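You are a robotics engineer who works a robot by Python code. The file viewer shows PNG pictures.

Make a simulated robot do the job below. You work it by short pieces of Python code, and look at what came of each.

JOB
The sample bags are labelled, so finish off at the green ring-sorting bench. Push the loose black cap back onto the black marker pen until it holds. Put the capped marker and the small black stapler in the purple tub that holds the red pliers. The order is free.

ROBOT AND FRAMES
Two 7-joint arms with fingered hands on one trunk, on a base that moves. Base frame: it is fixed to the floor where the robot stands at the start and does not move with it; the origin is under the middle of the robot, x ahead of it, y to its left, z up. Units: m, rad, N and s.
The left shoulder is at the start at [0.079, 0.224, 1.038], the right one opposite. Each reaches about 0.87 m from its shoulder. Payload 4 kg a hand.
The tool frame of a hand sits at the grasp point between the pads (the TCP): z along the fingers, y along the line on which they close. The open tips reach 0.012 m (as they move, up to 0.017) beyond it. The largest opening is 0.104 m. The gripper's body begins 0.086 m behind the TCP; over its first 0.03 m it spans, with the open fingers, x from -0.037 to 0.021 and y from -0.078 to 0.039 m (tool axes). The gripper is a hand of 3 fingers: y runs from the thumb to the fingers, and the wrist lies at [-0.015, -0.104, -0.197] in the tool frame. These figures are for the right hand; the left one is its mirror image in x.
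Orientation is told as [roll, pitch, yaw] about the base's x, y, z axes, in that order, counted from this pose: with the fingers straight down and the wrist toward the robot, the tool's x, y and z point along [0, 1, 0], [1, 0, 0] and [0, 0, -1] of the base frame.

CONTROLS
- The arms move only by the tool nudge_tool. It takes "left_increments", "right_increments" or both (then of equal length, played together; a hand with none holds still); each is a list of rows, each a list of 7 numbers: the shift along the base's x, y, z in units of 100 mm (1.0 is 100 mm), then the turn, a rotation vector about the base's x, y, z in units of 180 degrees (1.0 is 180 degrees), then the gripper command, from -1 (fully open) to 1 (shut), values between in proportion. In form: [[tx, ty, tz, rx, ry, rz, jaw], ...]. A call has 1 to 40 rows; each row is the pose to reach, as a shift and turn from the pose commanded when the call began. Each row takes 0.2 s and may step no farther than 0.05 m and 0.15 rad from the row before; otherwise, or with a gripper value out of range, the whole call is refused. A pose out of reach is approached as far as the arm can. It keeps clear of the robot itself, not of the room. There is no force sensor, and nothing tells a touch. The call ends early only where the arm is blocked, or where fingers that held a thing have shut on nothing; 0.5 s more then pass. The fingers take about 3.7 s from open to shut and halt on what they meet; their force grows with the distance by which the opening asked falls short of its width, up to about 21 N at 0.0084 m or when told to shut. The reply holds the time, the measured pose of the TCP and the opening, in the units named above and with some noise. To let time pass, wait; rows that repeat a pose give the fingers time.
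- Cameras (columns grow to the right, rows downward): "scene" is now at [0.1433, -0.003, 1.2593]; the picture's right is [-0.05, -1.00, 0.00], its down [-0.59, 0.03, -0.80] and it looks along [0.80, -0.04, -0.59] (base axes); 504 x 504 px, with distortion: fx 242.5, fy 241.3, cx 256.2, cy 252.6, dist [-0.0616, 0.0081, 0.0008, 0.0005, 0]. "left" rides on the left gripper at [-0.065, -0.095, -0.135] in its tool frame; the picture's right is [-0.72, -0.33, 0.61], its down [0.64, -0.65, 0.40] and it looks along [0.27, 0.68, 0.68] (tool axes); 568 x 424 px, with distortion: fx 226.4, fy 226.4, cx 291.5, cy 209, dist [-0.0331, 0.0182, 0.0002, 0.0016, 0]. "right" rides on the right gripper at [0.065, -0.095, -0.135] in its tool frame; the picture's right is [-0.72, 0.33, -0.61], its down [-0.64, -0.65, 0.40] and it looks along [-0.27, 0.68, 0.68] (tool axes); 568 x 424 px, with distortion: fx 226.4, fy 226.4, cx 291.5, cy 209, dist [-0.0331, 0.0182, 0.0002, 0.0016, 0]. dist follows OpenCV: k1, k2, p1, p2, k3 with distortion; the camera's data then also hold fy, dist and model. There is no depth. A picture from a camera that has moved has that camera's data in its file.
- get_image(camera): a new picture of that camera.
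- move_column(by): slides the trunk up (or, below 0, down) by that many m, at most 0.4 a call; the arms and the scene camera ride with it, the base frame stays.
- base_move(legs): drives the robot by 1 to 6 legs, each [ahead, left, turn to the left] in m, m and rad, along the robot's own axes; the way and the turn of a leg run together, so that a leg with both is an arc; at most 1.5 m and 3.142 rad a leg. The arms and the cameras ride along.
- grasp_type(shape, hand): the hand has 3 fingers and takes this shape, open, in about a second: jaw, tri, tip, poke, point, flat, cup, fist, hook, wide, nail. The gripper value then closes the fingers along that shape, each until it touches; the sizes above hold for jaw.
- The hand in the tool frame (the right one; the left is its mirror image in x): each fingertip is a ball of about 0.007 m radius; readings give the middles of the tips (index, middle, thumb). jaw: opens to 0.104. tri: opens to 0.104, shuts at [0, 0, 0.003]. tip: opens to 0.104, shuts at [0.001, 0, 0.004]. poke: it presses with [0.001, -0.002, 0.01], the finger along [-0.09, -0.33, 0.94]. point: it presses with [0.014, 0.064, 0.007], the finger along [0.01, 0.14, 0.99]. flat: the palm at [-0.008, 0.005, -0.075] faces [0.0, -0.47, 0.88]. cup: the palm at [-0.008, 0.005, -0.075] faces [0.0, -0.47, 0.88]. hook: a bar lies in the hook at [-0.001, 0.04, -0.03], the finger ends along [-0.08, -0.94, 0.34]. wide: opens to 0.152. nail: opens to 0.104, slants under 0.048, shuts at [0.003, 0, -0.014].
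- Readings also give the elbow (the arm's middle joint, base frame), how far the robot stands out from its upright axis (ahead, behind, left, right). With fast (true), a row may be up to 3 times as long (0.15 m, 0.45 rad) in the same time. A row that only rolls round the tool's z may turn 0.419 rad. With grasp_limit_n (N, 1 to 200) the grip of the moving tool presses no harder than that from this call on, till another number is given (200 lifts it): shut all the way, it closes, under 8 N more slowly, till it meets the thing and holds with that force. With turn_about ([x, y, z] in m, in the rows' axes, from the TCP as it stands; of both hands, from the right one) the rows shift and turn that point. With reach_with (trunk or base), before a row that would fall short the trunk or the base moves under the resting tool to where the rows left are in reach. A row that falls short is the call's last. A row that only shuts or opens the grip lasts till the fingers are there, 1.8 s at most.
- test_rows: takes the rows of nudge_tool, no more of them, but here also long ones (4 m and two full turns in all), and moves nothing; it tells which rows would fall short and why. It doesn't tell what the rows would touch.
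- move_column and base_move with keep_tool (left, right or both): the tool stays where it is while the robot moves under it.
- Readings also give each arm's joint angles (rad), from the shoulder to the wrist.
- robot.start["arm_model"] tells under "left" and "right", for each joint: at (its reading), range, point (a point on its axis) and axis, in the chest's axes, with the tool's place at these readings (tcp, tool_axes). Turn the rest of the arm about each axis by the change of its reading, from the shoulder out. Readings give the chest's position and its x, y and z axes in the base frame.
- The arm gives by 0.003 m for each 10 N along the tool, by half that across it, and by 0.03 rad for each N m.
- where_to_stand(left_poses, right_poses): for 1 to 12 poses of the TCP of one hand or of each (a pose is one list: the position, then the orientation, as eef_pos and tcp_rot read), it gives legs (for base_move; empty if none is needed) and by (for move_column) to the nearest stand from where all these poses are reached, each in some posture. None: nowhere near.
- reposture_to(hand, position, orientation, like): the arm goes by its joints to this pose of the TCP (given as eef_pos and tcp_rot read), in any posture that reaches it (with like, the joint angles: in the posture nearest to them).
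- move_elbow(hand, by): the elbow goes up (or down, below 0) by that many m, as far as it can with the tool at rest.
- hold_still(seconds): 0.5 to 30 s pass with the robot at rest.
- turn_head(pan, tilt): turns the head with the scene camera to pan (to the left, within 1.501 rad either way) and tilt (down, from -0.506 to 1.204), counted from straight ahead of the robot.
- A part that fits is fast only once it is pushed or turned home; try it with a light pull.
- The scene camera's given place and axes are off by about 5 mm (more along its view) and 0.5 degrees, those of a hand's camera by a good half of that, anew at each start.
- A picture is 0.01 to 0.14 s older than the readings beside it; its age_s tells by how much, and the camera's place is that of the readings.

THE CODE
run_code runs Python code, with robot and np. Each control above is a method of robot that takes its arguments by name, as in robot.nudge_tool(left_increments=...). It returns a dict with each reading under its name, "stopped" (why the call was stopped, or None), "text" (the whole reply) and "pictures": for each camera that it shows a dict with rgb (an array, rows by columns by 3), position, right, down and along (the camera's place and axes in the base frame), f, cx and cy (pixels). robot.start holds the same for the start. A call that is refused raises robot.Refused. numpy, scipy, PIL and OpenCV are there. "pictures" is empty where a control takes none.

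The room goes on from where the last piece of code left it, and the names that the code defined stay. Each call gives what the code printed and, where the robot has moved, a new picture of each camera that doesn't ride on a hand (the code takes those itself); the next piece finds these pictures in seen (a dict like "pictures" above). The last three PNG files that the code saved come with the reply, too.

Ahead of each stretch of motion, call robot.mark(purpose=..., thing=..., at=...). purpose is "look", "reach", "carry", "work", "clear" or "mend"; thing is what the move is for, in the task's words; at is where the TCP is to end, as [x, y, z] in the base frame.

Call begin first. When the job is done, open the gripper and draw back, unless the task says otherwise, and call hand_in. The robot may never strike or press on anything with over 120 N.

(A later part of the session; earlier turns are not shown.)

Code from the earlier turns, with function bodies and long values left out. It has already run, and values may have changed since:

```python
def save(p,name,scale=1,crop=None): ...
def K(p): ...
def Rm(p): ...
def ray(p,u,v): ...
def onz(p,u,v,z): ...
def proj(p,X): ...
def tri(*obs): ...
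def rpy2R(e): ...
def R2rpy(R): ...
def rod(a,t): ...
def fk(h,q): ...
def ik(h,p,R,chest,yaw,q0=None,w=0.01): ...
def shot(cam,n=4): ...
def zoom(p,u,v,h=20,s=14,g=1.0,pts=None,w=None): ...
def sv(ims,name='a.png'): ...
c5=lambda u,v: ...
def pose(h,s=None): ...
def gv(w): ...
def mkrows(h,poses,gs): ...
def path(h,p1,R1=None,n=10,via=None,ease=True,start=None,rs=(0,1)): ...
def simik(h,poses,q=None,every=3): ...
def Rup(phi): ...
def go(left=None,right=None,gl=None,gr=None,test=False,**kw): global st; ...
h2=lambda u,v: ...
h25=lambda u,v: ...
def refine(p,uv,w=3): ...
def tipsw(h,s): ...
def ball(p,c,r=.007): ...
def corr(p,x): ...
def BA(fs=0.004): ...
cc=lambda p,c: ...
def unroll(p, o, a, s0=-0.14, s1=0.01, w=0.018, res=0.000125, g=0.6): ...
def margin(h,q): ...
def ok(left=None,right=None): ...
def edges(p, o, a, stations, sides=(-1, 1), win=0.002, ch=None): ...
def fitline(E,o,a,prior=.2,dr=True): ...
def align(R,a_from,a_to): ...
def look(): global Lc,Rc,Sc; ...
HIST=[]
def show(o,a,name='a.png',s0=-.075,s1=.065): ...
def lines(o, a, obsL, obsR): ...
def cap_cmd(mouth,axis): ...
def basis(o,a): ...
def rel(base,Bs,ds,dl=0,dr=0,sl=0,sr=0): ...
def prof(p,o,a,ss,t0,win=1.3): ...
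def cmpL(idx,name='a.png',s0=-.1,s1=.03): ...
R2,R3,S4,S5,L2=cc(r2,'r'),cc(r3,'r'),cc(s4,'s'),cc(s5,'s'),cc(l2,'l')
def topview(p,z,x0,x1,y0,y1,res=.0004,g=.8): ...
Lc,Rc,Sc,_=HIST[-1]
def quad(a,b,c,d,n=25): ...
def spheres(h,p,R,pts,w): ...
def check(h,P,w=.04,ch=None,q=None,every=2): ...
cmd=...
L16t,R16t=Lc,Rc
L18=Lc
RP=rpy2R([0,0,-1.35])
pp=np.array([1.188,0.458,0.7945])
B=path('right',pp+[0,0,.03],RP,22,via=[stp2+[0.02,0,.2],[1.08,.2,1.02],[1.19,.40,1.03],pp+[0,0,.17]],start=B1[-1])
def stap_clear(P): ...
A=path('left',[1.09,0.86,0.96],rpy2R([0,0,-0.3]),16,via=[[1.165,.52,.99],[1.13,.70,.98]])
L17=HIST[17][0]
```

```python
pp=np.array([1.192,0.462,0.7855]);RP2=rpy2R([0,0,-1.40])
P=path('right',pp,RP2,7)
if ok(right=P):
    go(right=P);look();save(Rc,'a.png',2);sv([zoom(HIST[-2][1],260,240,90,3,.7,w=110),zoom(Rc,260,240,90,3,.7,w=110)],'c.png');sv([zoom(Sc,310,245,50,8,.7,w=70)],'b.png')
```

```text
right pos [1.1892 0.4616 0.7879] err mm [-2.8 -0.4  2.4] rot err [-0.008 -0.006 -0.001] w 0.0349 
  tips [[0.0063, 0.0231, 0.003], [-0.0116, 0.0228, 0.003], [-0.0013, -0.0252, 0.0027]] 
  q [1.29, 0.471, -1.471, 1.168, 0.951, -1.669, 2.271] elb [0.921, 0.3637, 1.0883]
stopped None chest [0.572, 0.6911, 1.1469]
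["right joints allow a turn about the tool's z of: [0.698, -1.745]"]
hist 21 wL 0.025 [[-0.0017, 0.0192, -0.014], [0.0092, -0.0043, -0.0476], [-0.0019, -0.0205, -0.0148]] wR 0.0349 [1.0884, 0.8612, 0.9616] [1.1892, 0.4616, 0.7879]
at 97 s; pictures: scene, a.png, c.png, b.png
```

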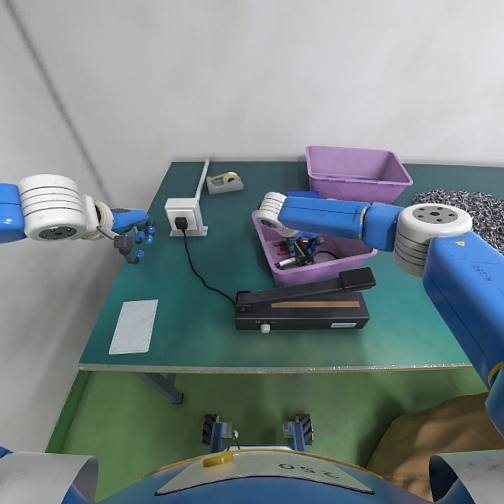

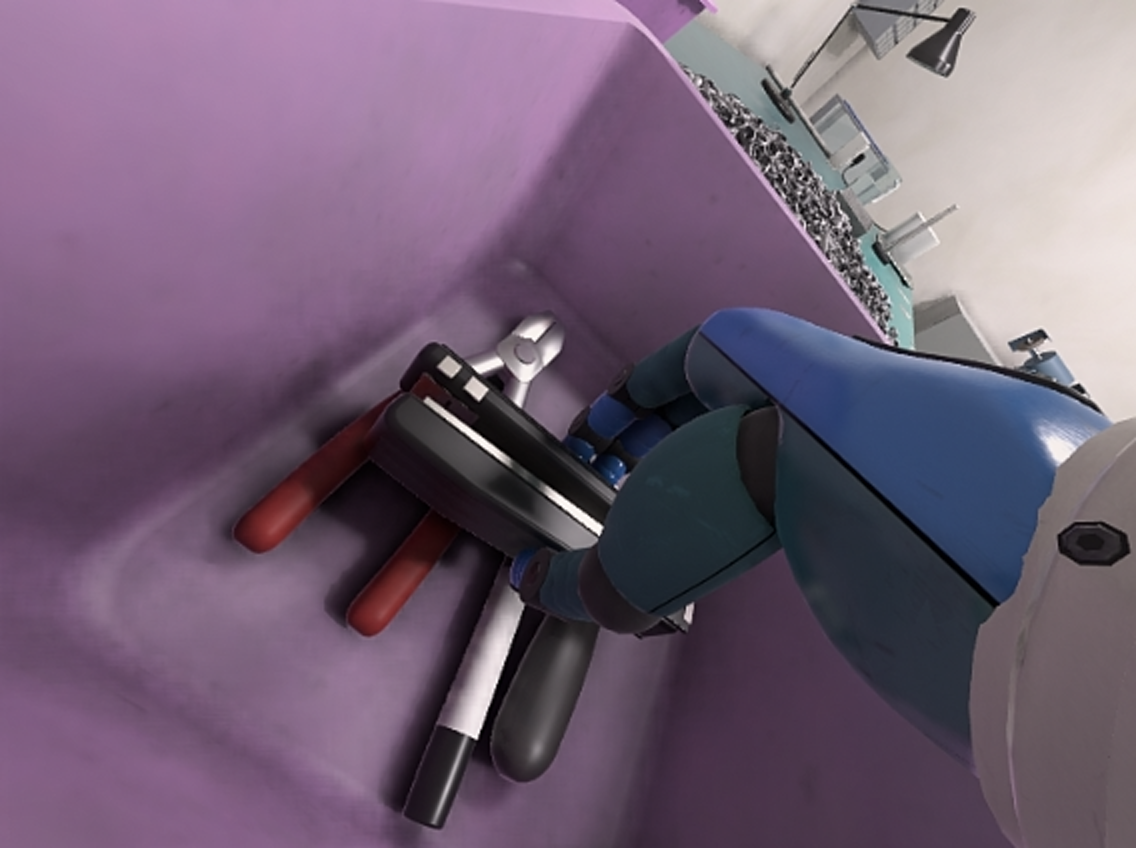

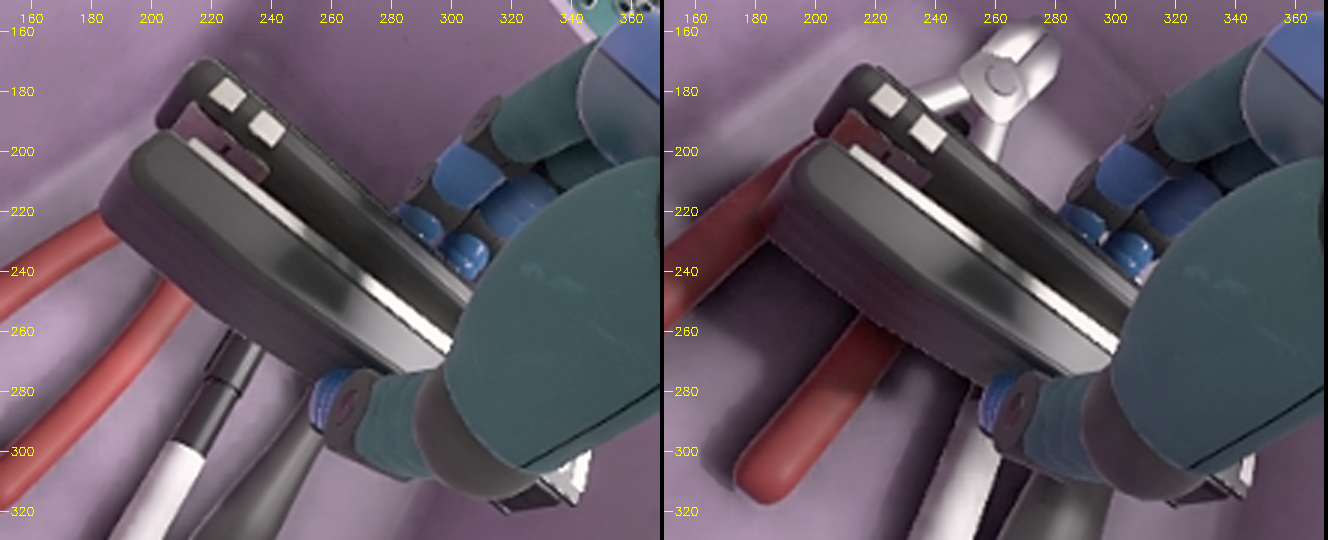

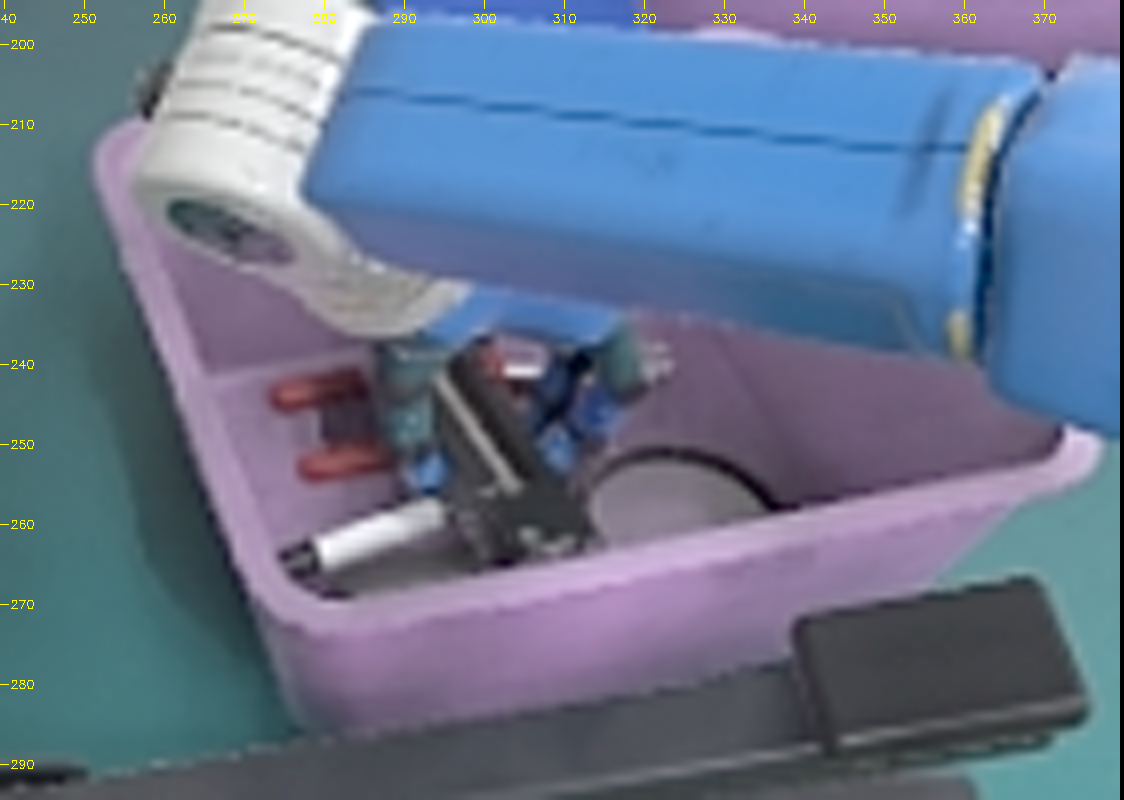

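```python
pp2=pp+[0,0,-.002];pu=np.array([1.185,0.44,0.92])
robot.mark(purpose='clear',thing='small black stapler in the purple tub',at=list(map(float,pu)))
P=[(pp2,RP2)]*3+path('right',pu,RP2,7,via=[pp2+[0,0,.08]],start=(pp2,RP2))
if ok(right=P):
    go(right=P,gr=[1,gv(.046)]+[gv(.062)]*8);look();save(Rc,'a.png',2);sv([zoom(Sc,310,245,50,8,.7,w=70)],'b.png')
```

```text
right pos [1.181  0.4415 0.9225] err mm [-4.   1.5  2.5] rot err [-0.004  0.002 -0.   ] w 0.0604 
  tips [[0.0063, 0.0368, 0.0033], [-0.0116, 0.0368, 0.0044], [0.0, -0.0387, 0.0024]] 
  q [1.463, 0.668, -1.384, 1.389, 1.091, -1.852, 2.213] elb [0.9172, 0.3208, 1.1619]
stopped None chest [0.5718, 0.6905, 1.1436]
["right joints allow a turn about the tool's z of: [1.047, -3.665]"]
hist 22 wL 0.025 [[-0.0017, 0.0192, -0.014], [0.0092, -0.0043, -0.0476], [-0.0019, -0.0205, -0.0148]] wR 0.0604 [1.0881, 0.8612, 0.962] [1.181, 0.4415, 0.9225]
at 101 s; pictures: scene, a.png, b.png
```

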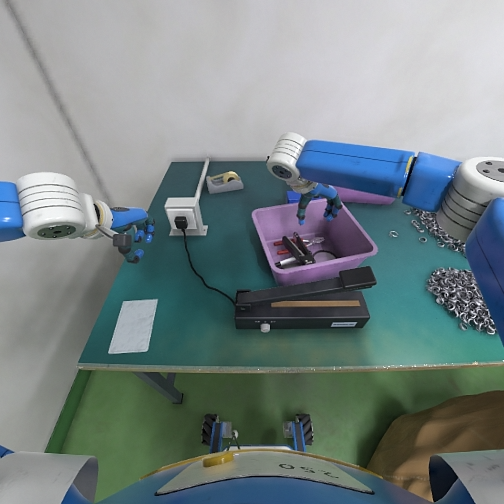

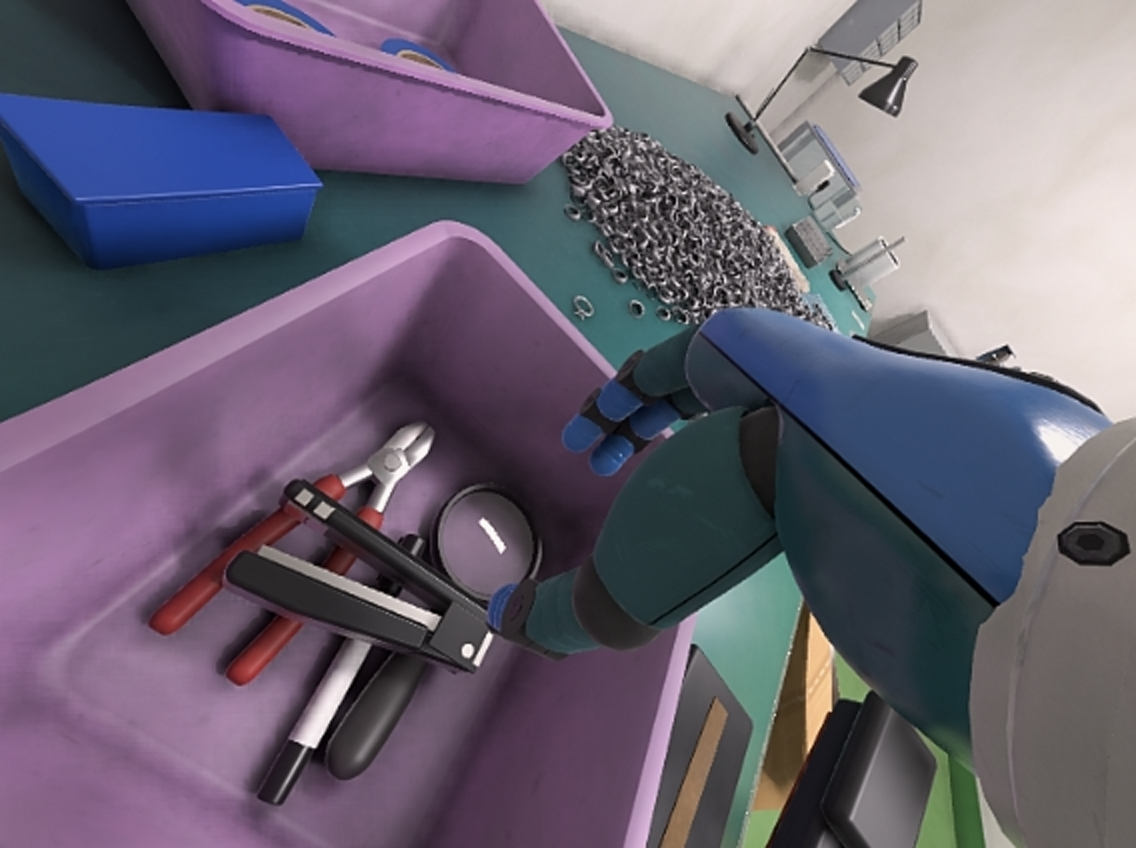

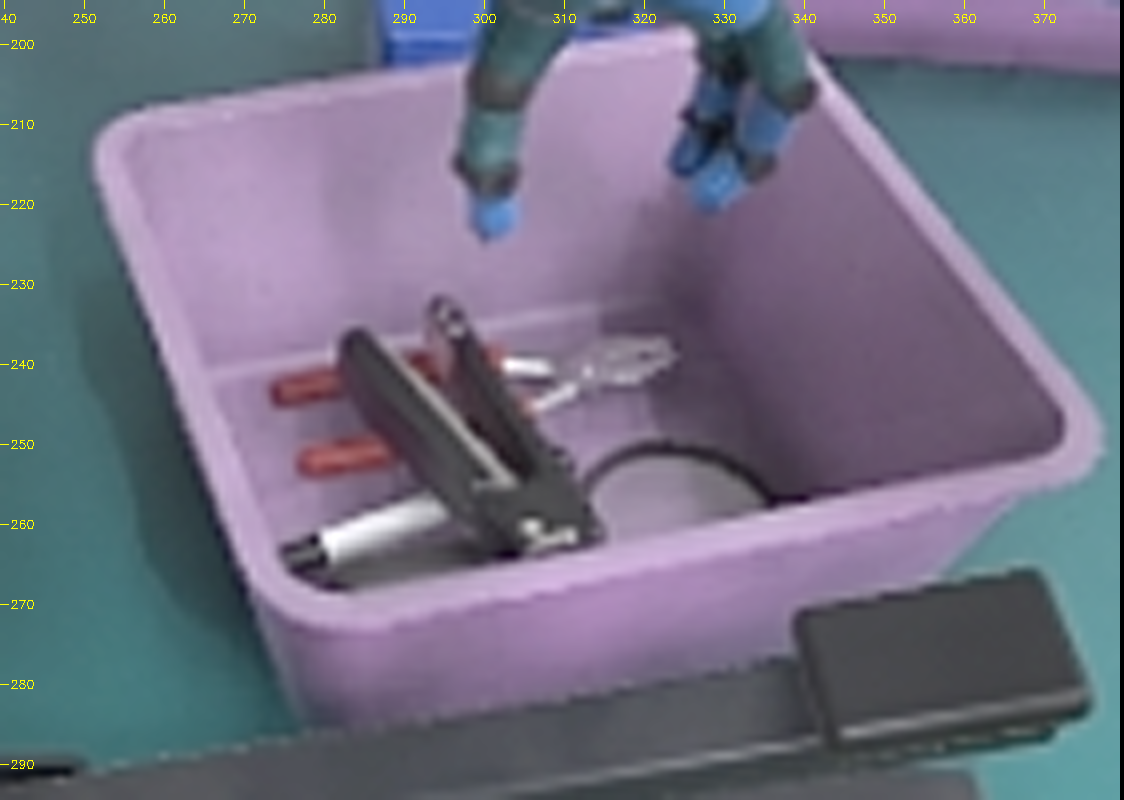

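```python
print('marker length now',np.linalg.norm(onz(Rc,*h2(270,799),.762)-onz(Rc,*h2(414,539),.762)),'before',np.linalg.norm(onz(L18,*h2(662,583),.762)-onz(L18,*h2(824,436),.762)))
pe=np.array([1.02,0.20,1.01]);P=path('right',pe,rpy2R([0,0,-0.6]),12,via=[[1.16,.37,1.01]]);check('right',P,.104,every=3)
robot.mark(purpose='clear',thing='purple tub with marker and stapler',at=list(map(float,pe)))
if ok(right=P):
    go(left=[cmd['left']]*12,right=P,gl=-1,gr=-1);look();sv([zoom(Sc,290,260,120,3,.8,w=214)],'a.png');sv([zoom(HIST[16][2],290,260,120,3,.8,w=214)],'b.png')
```

```text
marker length now 0.1339200629411962 before 0.13440813827968567
0 [1.182 0.433 0.929] [ 1.46  0.7  -1.38  1.41  1.09 -1.83  2.17] 0.0 elb [0.91 0.31 1.16] {'sealer': (0.149, 3), 'tub': (0.071, 1)}
3 [1.16  0.39  0.965] [ 1.47  0.93 -1.36  1.64  1.08 -1.76  2.  ] 0.0 elb [0.87 0.26 1.19] {'sealer': (0.128, 3), 'tub': (0.081, 1)}
6 [1.113 0.319 0.996] [ 1.44  1.27 -1.33  1.91  1.09 -1.58  1.73] 0.0 elb [0.79 0.19 1.22] {'sealer': (0.088, 3), 'tub': (0.11, 2)}
9 [1.052 0.239 1.009] [ 1.36  1.65 -1.31  2.07  1.15 -1.28  1.39] 0.0 elb [0.68 0.15 1.24] {'sealer': (0.108, 3), 'tub': (0.14, 2)}
11 [1.02 0.2  1.01] [ 1.32  1.83 -1.33  2.1   1.21 -1.11  1.19] 0.0 elb [0.62 0.15 1.25] {'sealer': (0.149, 3), 'tub': (0.169, 0)}
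left pos [1.0881 0.8613 0.9616] err mm [-1.9  1.3  1.6] rot err [-0.002 -0.     0.002] w 0.097 
  tips [[0.0001, 0.058, 0.0019], [0.0092, -0.0043, -0.0476], [-0.0007, -0.0601, 0.0011]] 
  q [1.524, 1.66, -1.6, 2.354, 1.077, -0.888, 1.115] elb [0.8309, 1.1687, 1.252]
right pos [1.0165 0.1998 1.0119] err mm [-3.5 -0.2  1.9] rot err [-0.003 -0.005 -0.001] w 0.0985 
  tips [[0.0056, 0.0593, 0.0031], [-0.0103, 0.0591, 0.0036], [0.0003, -0.0586, 0.0016]] 
  q [1.262, 1.843, -1.257, 2.114, 1.213, -1.11, 1.192] elb [0.6158, 0.1513, 1.252]
stopped None chest [0.5706, 0.6905, 1.1456]
["left joints allow a turn about the tool's z of: [3.84, -1.92]", "right joints allow a turn about the tool's z of: [2.269, -3.665]"]
hist 23 wL 0.097 [[0.0001, 0.058, 0.0019], [0.0092, -0.0043, -0.0476], [-0.0007, -0.0601, 0.0011]] wR 0.0985 [1.0881, 0.8613, 0.9616] [1.0165, 0.1998, 1.0119]
at 105 s; pictures: scene, a.png, b.png
```

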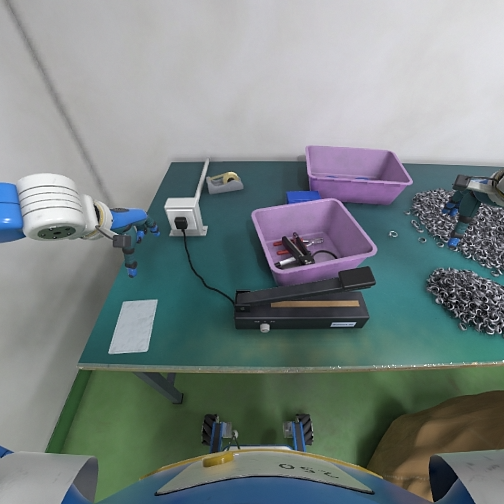

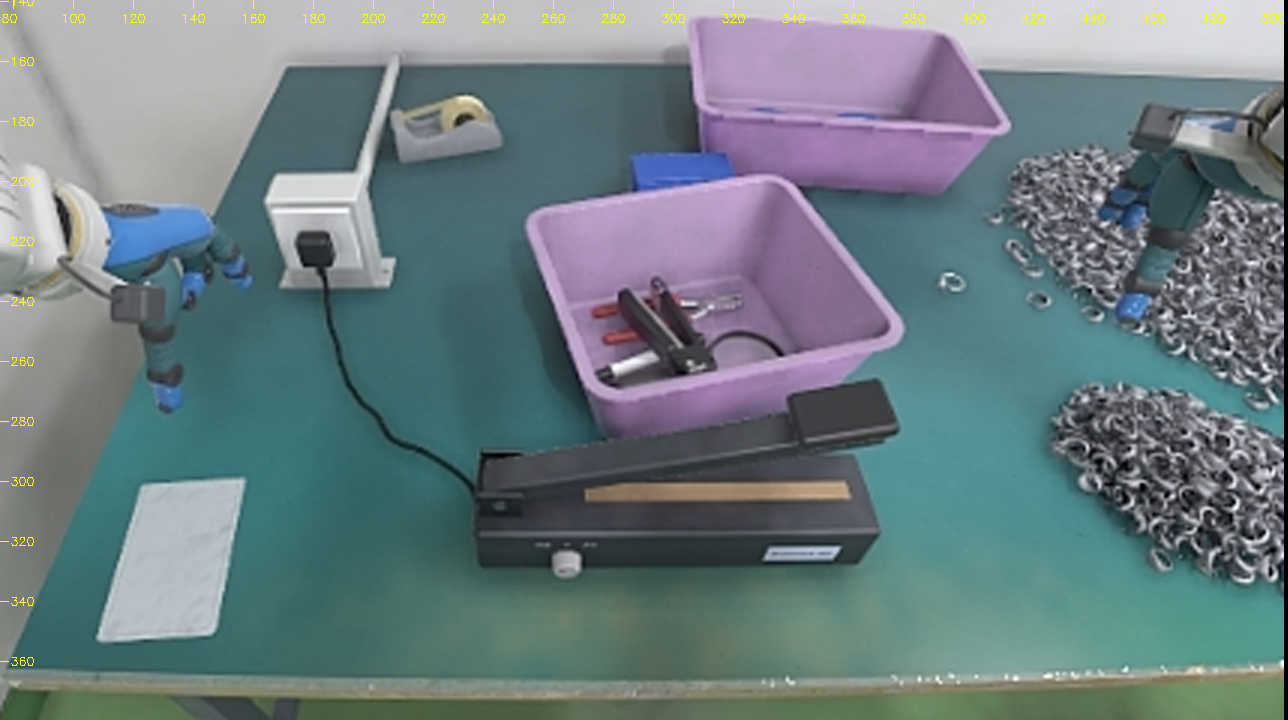

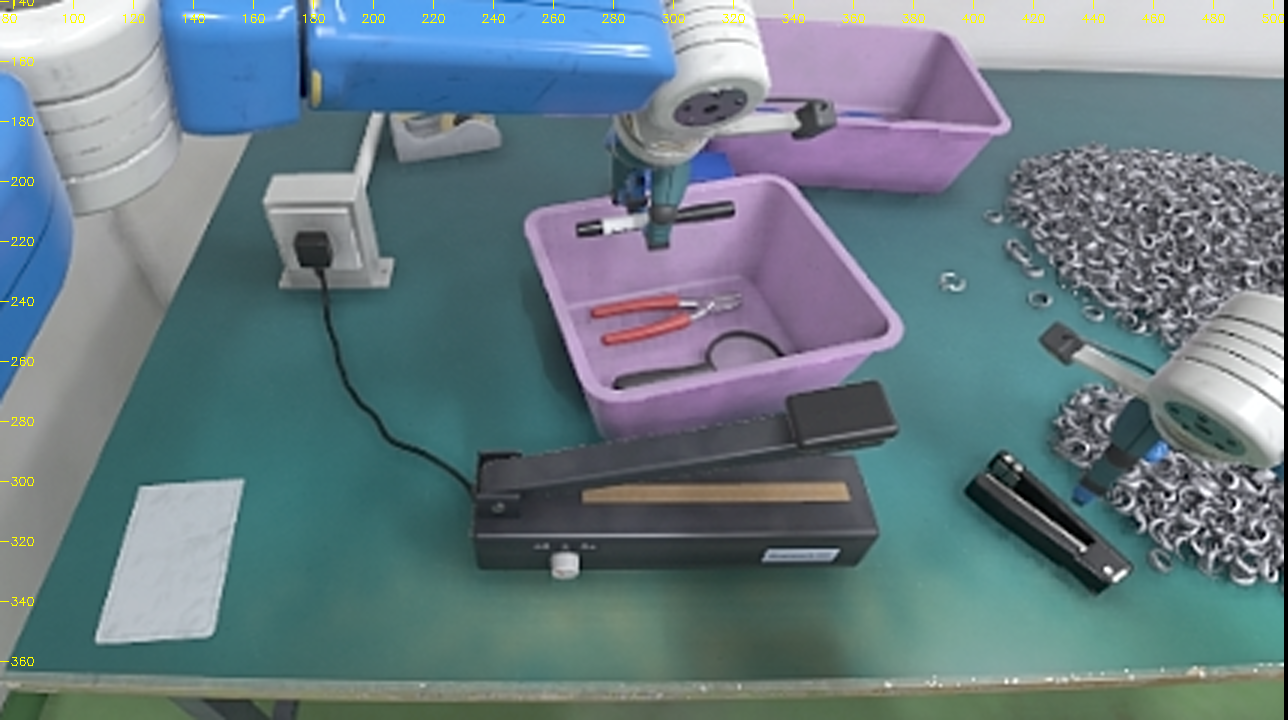

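Request:
hand_in()

```text
Handed in.
```

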